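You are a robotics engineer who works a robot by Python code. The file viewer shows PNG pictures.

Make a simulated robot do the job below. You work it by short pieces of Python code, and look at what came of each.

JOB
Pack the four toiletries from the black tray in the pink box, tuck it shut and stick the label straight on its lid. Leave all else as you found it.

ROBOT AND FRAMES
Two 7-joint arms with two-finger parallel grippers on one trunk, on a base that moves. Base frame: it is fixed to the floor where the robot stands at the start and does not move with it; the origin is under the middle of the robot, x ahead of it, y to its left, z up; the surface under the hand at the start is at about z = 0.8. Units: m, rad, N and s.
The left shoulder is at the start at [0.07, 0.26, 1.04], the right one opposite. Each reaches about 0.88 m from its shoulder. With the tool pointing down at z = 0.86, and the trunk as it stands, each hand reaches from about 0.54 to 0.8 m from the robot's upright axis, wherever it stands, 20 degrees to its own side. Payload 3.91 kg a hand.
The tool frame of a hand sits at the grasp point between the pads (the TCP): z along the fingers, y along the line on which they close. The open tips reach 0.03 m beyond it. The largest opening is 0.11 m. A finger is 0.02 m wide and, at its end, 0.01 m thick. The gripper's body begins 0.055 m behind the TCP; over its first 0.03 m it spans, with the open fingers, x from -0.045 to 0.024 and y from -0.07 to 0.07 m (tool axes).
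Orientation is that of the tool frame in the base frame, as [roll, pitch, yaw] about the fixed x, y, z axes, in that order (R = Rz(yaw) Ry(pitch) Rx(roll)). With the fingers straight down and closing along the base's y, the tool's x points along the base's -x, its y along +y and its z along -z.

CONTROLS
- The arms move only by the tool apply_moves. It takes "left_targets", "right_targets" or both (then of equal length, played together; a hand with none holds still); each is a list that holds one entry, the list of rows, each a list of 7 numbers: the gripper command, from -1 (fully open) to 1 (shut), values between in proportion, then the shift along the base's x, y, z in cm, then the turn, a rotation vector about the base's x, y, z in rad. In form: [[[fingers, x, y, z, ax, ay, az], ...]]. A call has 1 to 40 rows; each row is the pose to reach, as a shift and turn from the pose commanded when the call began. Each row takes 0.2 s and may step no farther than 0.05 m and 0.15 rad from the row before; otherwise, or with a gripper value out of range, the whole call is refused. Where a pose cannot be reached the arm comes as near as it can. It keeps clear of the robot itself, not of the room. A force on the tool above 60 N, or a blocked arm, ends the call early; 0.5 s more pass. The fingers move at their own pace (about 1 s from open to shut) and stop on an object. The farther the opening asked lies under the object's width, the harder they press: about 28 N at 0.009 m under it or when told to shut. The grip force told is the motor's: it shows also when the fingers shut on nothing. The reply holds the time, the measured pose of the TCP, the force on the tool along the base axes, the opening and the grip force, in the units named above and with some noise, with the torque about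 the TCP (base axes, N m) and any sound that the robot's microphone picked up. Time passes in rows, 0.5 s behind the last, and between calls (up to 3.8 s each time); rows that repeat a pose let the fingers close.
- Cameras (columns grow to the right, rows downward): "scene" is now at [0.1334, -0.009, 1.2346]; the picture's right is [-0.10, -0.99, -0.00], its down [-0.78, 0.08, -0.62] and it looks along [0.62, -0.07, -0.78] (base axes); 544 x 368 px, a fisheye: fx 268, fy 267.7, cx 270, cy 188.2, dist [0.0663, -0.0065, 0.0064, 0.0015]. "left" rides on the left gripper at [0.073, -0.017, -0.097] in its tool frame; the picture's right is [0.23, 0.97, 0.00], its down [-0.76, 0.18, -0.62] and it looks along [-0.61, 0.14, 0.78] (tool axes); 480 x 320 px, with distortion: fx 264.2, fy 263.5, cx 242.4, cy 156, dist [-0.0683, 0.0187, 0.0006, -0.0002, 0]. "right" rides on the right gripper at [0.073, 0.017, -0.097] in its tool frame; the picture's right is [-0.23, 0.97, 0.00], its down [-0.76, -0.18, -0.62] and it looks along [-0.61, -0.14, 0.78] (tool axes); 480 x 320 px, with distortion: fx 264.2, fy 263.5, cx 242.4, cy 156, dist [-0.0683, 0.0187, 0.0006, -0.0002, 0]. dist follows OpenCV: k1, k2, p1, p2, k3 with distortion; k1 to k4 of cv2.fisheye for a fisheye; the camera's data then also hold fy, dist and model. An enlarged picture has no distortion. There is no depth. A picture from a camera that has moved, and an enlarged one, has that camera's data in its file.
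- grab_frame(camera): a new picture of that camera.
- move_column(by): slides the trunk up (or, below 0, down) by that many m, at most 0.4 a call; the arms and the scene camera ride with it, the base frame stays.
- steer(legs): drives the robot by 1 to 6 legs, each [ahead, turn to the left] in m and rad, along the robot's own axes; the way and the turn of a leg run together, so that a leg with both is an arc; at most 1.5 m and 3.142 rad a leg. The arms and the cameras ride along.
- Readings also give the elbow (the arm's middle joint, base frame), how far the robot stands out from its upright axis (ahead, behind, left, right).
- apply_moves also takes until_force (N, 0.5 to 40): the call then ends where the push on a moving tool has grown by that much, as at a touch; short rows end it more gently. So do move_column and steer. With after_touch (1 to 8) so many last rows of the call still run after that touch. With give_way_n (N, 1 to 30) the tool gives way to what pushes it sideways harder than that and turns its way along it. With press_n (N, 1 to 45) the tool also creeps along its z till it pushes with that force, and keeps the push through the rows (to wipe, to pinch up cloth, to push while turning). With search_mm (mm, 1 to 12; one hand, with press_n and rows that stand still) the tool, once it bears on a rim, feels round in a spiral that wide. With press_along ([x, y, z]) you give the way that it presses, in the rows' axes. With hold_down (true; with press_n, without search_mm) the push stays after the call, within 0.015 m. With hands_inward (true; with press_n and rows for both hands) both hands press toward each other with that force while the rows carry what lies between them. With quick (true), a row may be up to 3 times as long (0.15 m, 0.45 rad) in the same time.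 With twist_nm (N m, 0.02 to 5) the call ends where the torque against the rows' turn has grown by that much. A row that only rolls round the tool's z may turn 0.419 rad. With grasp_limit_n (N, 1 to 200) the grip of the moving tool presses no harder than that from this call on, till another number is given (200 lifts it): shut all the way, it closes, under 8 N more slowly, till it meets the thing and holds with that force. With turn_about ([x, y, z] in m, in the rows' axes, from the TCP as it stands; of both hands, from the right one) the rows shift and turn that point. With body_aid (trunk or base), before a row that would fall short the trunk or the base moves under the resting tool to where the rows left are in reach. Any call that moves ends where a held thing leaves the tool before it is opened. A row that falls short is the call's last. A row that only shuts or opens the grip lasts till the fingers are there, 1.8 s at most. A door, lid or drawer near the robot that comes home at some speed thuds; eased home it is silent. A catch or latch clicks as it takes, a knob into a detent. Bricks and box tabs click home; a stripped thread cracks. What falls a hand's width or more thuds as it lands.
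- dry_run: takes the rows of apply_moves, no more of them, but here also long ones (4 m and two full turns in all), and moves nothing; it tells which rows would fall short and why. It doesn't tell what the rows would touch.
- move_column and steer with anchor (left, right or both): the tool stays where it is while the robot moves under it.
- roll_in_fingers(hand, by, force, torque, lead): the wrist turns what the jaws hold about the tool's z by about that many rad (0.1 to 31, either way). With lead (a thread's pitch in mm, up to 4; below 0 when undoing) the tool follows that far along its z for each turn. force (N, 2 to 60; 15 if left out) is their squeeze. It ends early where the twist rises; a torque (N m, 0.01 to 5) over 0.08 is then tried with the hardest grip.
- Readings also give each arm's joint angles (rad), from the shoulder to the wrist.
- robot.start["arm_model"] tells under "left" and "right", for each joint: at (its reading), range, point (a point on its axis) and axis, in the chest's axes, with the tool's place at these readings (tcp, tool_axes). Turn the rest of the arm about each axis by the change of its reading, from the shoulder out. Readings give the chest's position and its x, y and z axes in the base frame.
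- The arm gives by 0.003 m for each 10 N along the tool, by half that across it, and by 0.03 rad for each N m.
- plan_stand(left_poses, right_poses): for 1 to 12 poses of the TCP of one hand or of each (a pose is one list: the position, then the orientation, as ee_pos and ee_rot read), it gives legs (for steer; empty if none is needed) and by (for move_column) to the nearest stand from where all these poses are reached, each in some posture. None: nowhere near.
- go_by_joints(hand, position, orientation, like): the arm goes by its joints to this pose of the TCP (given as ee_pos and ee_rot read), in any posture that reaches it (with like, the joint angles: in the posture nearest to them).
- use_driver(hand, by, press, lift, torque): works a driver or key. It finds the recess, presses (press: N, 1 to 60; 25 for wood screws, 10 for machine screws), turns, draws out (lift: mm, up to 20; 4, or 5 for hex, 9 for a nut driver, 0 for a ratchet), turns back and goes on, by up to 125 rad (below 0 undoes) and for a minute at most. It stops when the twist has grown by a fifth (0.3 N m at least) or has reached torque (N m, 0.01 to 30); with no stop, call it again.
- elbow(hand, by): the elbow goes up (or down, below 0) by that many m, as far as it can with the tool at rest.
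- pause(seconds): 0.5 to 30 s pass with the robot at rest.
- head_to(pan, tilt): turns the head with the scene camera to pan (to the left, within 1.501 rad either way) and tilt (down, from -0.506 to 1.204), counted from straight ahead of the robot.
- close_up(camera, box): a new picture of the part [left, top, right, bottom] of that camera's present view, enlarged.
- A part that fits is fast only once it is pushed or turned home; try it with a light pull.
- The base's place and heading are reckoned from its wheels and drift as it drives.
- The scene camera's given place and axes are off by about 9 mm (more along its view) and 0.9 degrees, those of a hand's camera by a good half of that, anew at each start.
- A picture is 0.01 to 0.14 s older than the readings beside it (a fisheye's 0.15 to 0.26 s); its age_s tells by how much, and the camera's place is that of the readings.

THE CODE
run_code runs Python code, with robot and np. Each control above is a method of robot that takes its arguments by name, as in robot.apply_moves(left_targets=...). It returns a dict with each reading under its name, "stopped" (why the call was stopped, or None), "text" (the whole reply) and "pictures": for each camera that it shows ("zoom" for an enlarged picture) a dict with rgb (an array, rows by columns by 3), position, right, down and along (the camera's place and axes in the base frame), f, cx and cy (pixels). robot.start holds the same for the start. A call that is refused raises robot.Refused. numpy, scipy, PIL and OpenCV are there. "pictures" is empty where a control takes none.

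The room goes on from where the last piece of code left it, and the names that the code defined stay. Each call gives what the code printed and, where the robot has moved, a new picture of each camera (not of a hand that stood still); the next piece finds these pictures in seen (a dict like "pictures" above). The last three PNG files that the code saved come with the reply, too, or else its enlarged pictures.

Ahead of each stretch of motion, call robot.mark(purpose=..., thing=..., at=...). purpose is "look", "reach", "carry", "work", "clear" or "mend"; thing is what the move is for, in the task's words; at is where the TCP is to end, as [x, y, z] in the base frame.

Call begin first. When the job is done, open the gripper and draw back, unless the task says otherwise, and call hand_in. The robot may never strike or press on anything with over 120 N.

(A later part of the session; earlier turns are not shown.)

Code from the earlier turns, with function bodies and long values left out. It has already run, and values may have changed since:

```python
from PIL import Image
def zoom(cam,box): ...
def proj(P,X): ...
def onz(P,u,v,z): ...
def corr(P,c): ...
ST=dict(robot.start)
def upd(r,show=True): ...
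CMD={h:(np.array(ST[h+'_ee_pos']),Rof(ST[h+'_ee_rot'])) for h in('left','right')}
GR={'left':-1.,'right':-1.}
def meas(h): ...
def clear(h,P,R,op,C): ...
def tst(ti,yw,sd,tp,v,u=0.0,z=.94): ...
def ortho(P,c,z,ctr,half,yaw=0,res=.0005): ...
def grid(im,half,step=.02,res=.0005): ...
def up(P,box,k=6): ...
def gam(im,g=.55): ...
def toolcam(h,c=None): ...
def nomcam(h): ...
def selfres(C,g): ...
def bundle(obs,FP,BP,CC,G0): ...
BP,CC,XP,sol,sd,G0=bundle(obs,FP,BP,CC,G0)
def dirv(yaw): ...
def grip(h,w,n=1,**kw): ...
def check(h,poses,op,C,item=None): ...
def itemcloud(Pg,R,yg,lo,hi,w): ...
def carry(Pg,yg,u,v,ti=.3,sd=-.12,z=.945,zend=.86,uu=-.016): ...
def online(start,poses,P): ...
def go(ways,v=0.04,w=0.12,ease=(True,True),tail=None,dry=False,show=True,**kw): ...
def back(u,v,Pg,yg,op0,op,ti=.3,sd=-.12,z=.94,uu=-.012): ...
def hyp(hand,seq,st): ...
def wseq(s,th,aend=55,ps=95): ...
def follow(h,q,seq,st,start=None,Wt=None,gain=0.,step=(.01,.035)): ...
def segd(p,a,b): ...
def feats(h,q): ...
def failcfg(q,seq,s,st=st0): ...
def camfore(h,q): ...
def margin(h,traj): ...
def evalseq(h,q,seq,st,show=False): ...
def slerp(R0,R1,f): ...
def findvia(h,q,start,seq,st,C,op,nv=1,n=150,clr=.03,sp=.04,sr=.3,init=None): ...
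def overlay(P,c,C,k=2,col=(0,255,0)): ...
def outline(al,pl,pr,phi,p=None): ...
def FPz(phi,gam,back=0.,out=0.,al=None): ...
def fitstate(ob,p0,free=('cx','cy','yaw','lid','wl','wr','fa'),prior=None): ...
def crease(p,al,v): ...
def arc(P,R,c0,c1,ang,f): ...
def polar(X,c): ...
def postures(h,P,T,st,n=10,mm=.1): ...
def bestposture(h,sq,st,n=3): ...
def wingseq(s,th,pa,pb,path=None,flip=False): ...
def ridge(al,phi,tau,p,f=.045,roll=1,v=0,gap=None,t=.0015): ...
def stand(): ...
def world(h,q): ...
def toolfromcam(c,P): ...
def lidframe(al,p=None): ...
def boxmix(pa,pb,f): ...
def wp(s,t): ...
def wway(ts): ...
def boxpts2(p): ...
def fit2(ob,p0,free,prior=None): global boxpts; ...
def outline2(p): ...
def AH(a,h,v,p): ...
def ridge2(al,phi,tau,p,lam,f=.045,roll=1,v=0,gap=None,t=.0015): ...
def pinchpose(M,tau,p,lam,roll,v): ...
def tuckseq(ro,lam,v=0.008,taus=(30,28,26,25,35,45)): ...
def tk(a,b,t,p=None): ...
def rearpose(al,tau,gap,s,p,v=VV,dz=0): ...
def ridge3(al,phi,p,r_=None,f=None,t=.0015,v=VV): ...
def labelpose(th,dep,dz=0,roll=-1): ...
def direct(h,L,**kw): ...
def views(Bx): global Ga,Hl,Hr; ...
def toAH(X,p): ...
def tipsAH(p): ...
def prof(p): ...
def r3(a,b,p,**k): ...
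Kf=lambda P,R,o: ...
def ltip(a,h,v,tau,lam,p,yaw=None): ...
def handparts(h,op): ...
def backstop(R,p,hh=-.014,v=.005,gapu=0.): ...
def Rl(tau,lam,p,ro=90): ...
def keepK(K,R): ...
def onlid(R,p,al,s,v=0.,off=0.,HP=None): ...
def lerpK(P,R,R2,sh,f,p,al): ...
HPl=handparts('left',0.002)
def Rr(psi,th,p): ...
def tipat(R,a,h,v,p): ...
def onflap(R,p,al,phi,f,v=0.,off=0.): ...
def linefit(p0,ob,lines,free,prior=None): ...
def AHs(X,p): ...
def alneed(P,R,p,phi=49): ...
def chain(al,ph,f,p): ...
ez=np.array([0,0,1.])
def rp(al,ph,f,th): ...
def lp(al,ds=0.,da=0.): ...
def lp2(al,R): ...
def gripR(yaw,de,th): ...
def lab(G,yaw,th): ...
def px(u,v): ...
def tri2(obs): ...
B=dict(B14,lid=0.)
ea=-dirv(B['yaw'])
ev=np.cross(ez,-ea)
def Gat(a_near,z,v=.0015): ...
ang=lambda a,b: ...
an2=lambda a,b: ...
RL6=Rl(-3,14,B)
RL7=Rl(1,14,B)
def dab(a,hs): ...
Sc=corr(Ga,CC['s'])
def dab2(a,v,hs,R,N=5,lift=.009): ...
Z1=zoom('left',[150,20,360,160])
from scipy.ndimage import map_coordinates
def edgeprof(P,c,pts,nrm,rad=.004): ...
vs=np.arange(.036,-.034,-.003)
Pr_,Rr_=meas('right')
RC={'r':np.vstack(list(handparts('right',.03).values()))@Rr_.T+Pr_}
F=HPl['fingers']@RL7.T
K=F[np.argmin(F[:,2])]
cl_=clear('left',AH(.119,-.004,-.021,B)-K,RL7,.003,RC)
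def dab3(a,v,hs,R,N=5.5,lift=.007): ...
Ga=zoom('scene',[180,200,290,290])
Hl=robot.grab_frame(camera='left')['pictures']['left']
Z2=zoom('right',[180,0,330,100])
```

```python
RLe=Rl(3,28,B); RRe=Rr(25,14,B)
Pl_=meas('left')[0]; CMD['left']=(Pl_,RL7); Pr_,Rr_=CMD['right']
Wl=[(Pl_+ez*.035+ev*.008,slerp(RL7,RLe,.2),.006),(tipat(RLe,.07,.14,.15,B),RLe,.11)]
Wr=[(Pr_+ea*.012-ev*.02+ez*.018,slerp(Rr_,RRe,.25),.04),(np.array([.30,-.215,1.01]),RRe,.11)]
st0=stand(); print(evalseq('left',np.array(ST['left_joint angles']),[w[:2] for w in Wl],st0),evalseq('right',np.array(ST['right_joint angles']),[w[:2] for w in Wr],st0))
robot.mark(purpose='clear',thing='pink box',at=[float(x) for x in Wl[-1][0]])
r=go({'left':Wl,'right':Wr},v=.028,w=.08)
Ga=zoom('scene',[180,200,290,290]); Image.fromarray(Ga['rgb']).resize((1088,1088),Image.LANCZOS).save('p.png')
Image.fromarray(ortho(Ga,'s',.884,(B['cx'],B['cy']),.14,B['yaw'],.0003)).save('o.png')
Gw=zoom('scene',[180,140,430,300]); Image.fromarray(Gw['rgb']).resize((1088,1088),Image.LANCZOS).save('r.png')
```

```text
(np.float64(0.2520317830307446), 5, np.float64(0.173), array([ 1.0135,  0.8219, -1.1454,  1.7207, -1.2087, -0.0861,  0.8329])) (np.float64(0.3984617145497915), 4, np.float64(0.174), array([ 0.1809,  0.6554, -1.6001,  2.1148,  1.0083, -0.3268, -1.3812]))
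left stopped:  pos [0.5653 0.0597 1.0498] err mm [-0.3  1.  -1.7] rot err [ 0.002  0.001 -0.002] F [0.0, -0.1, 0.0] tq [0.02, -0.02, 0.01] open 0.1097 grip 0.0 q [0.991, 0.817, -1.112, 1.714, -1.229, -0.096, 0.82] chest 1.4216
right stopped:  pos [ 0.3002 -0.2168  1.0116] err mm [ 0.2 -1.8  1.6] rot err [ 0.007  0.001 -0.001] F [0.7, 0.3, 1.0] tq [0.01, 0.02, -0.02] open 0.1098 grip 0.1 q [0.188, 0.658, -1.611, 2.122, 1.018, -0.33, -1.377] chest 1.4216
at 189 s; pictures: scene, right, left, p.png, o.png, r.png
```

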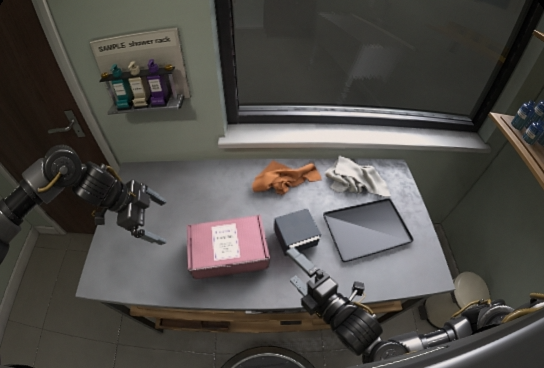

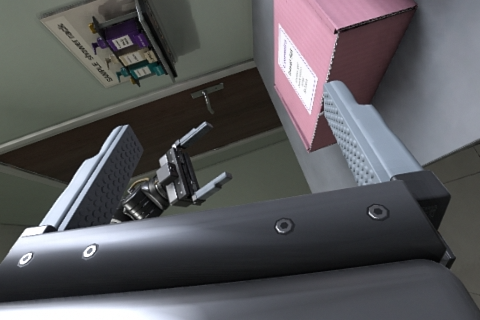

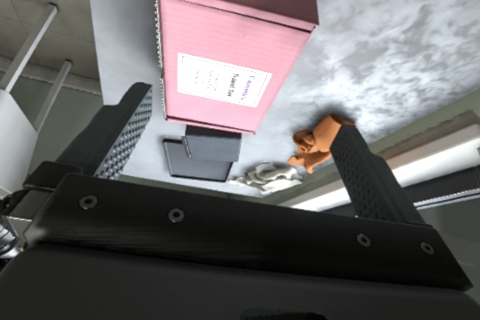

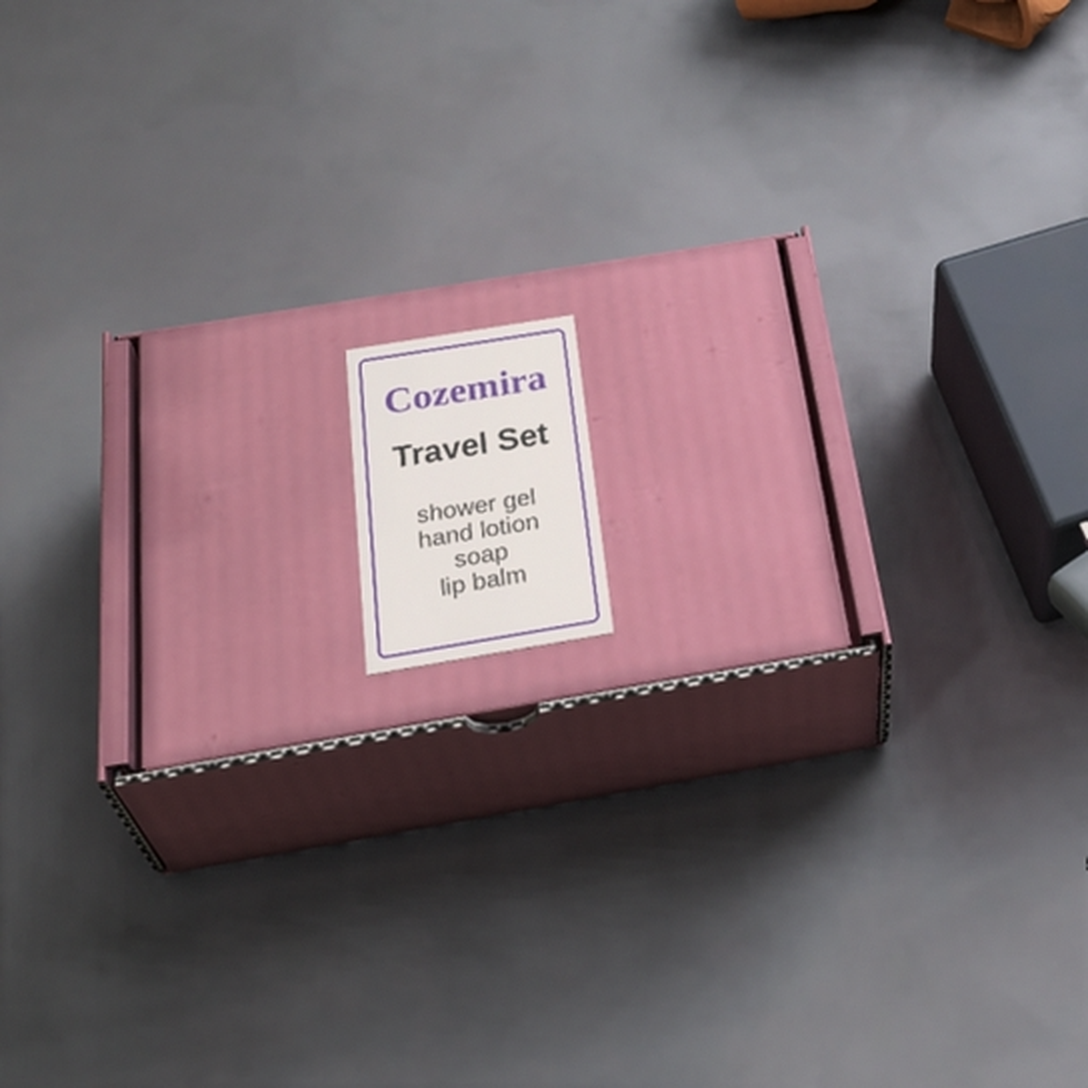

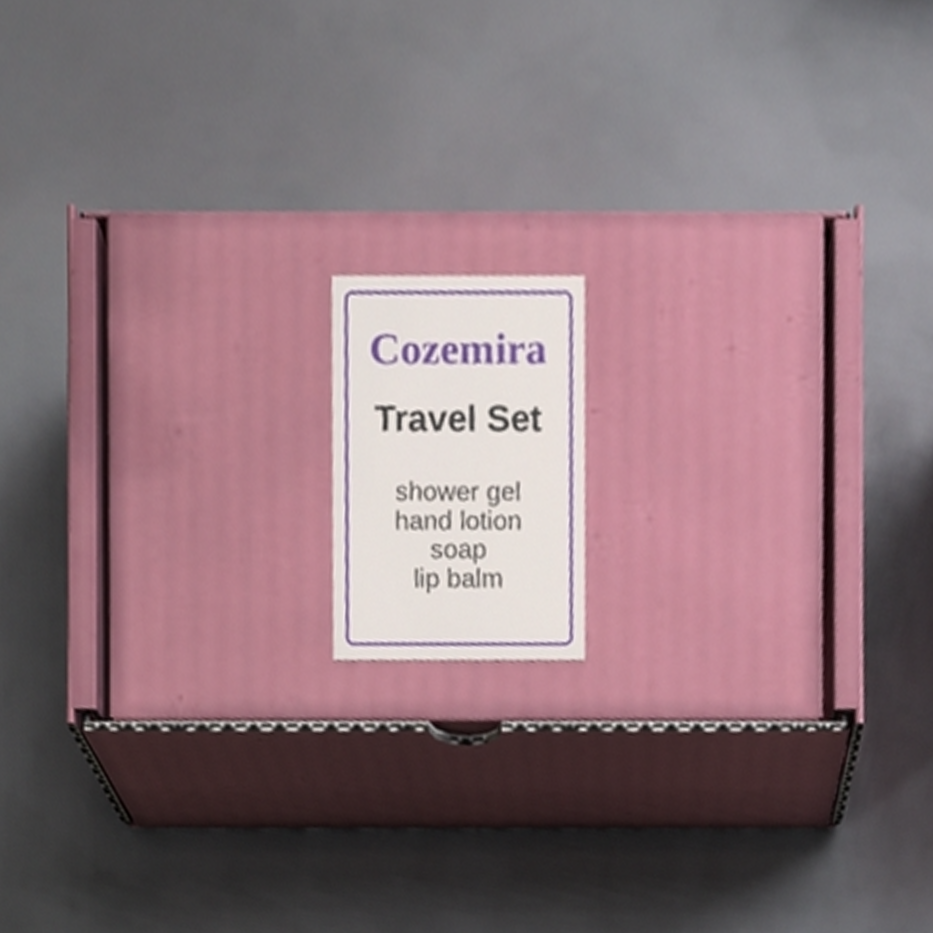

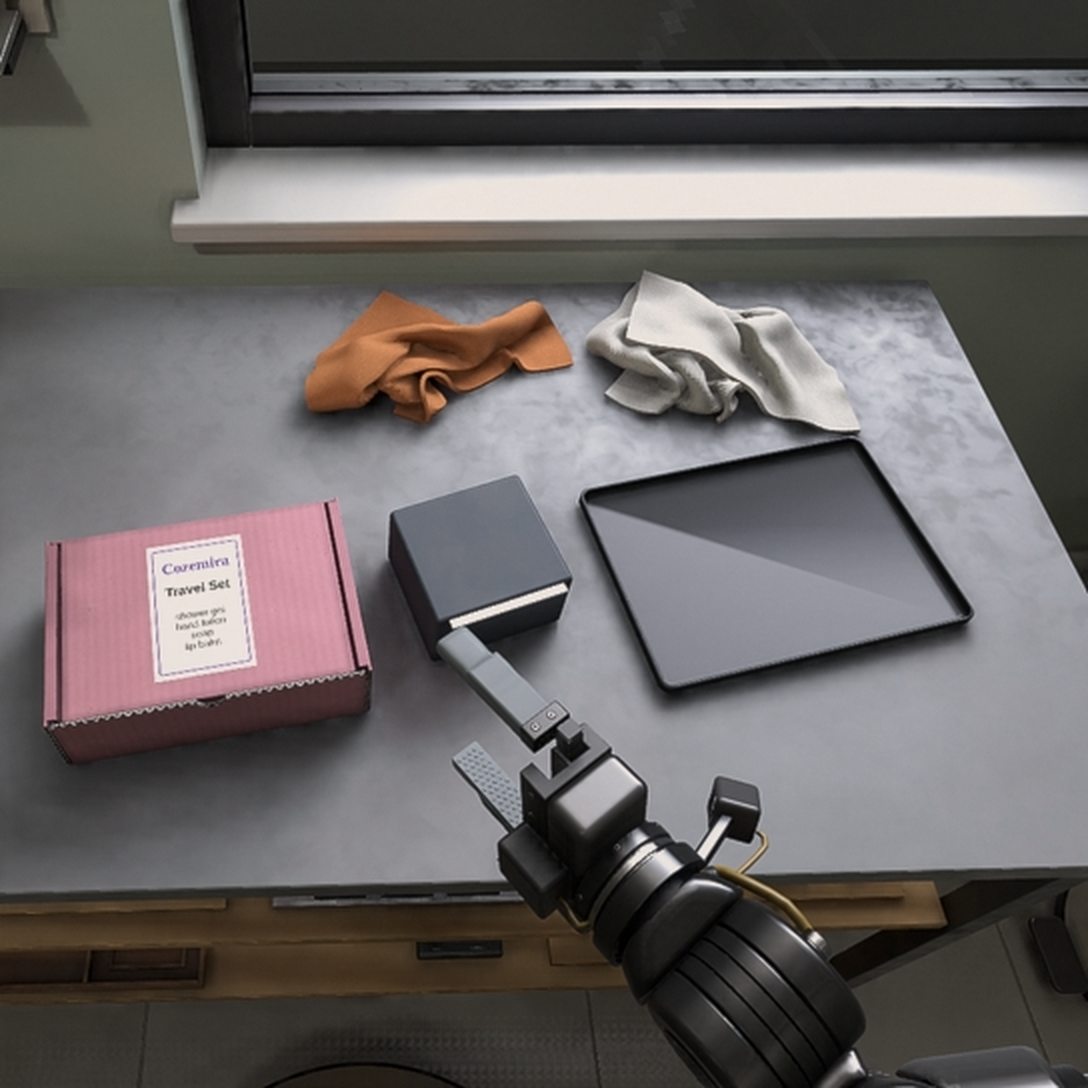

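Request:
hand_in()

```text
Handed in.
```

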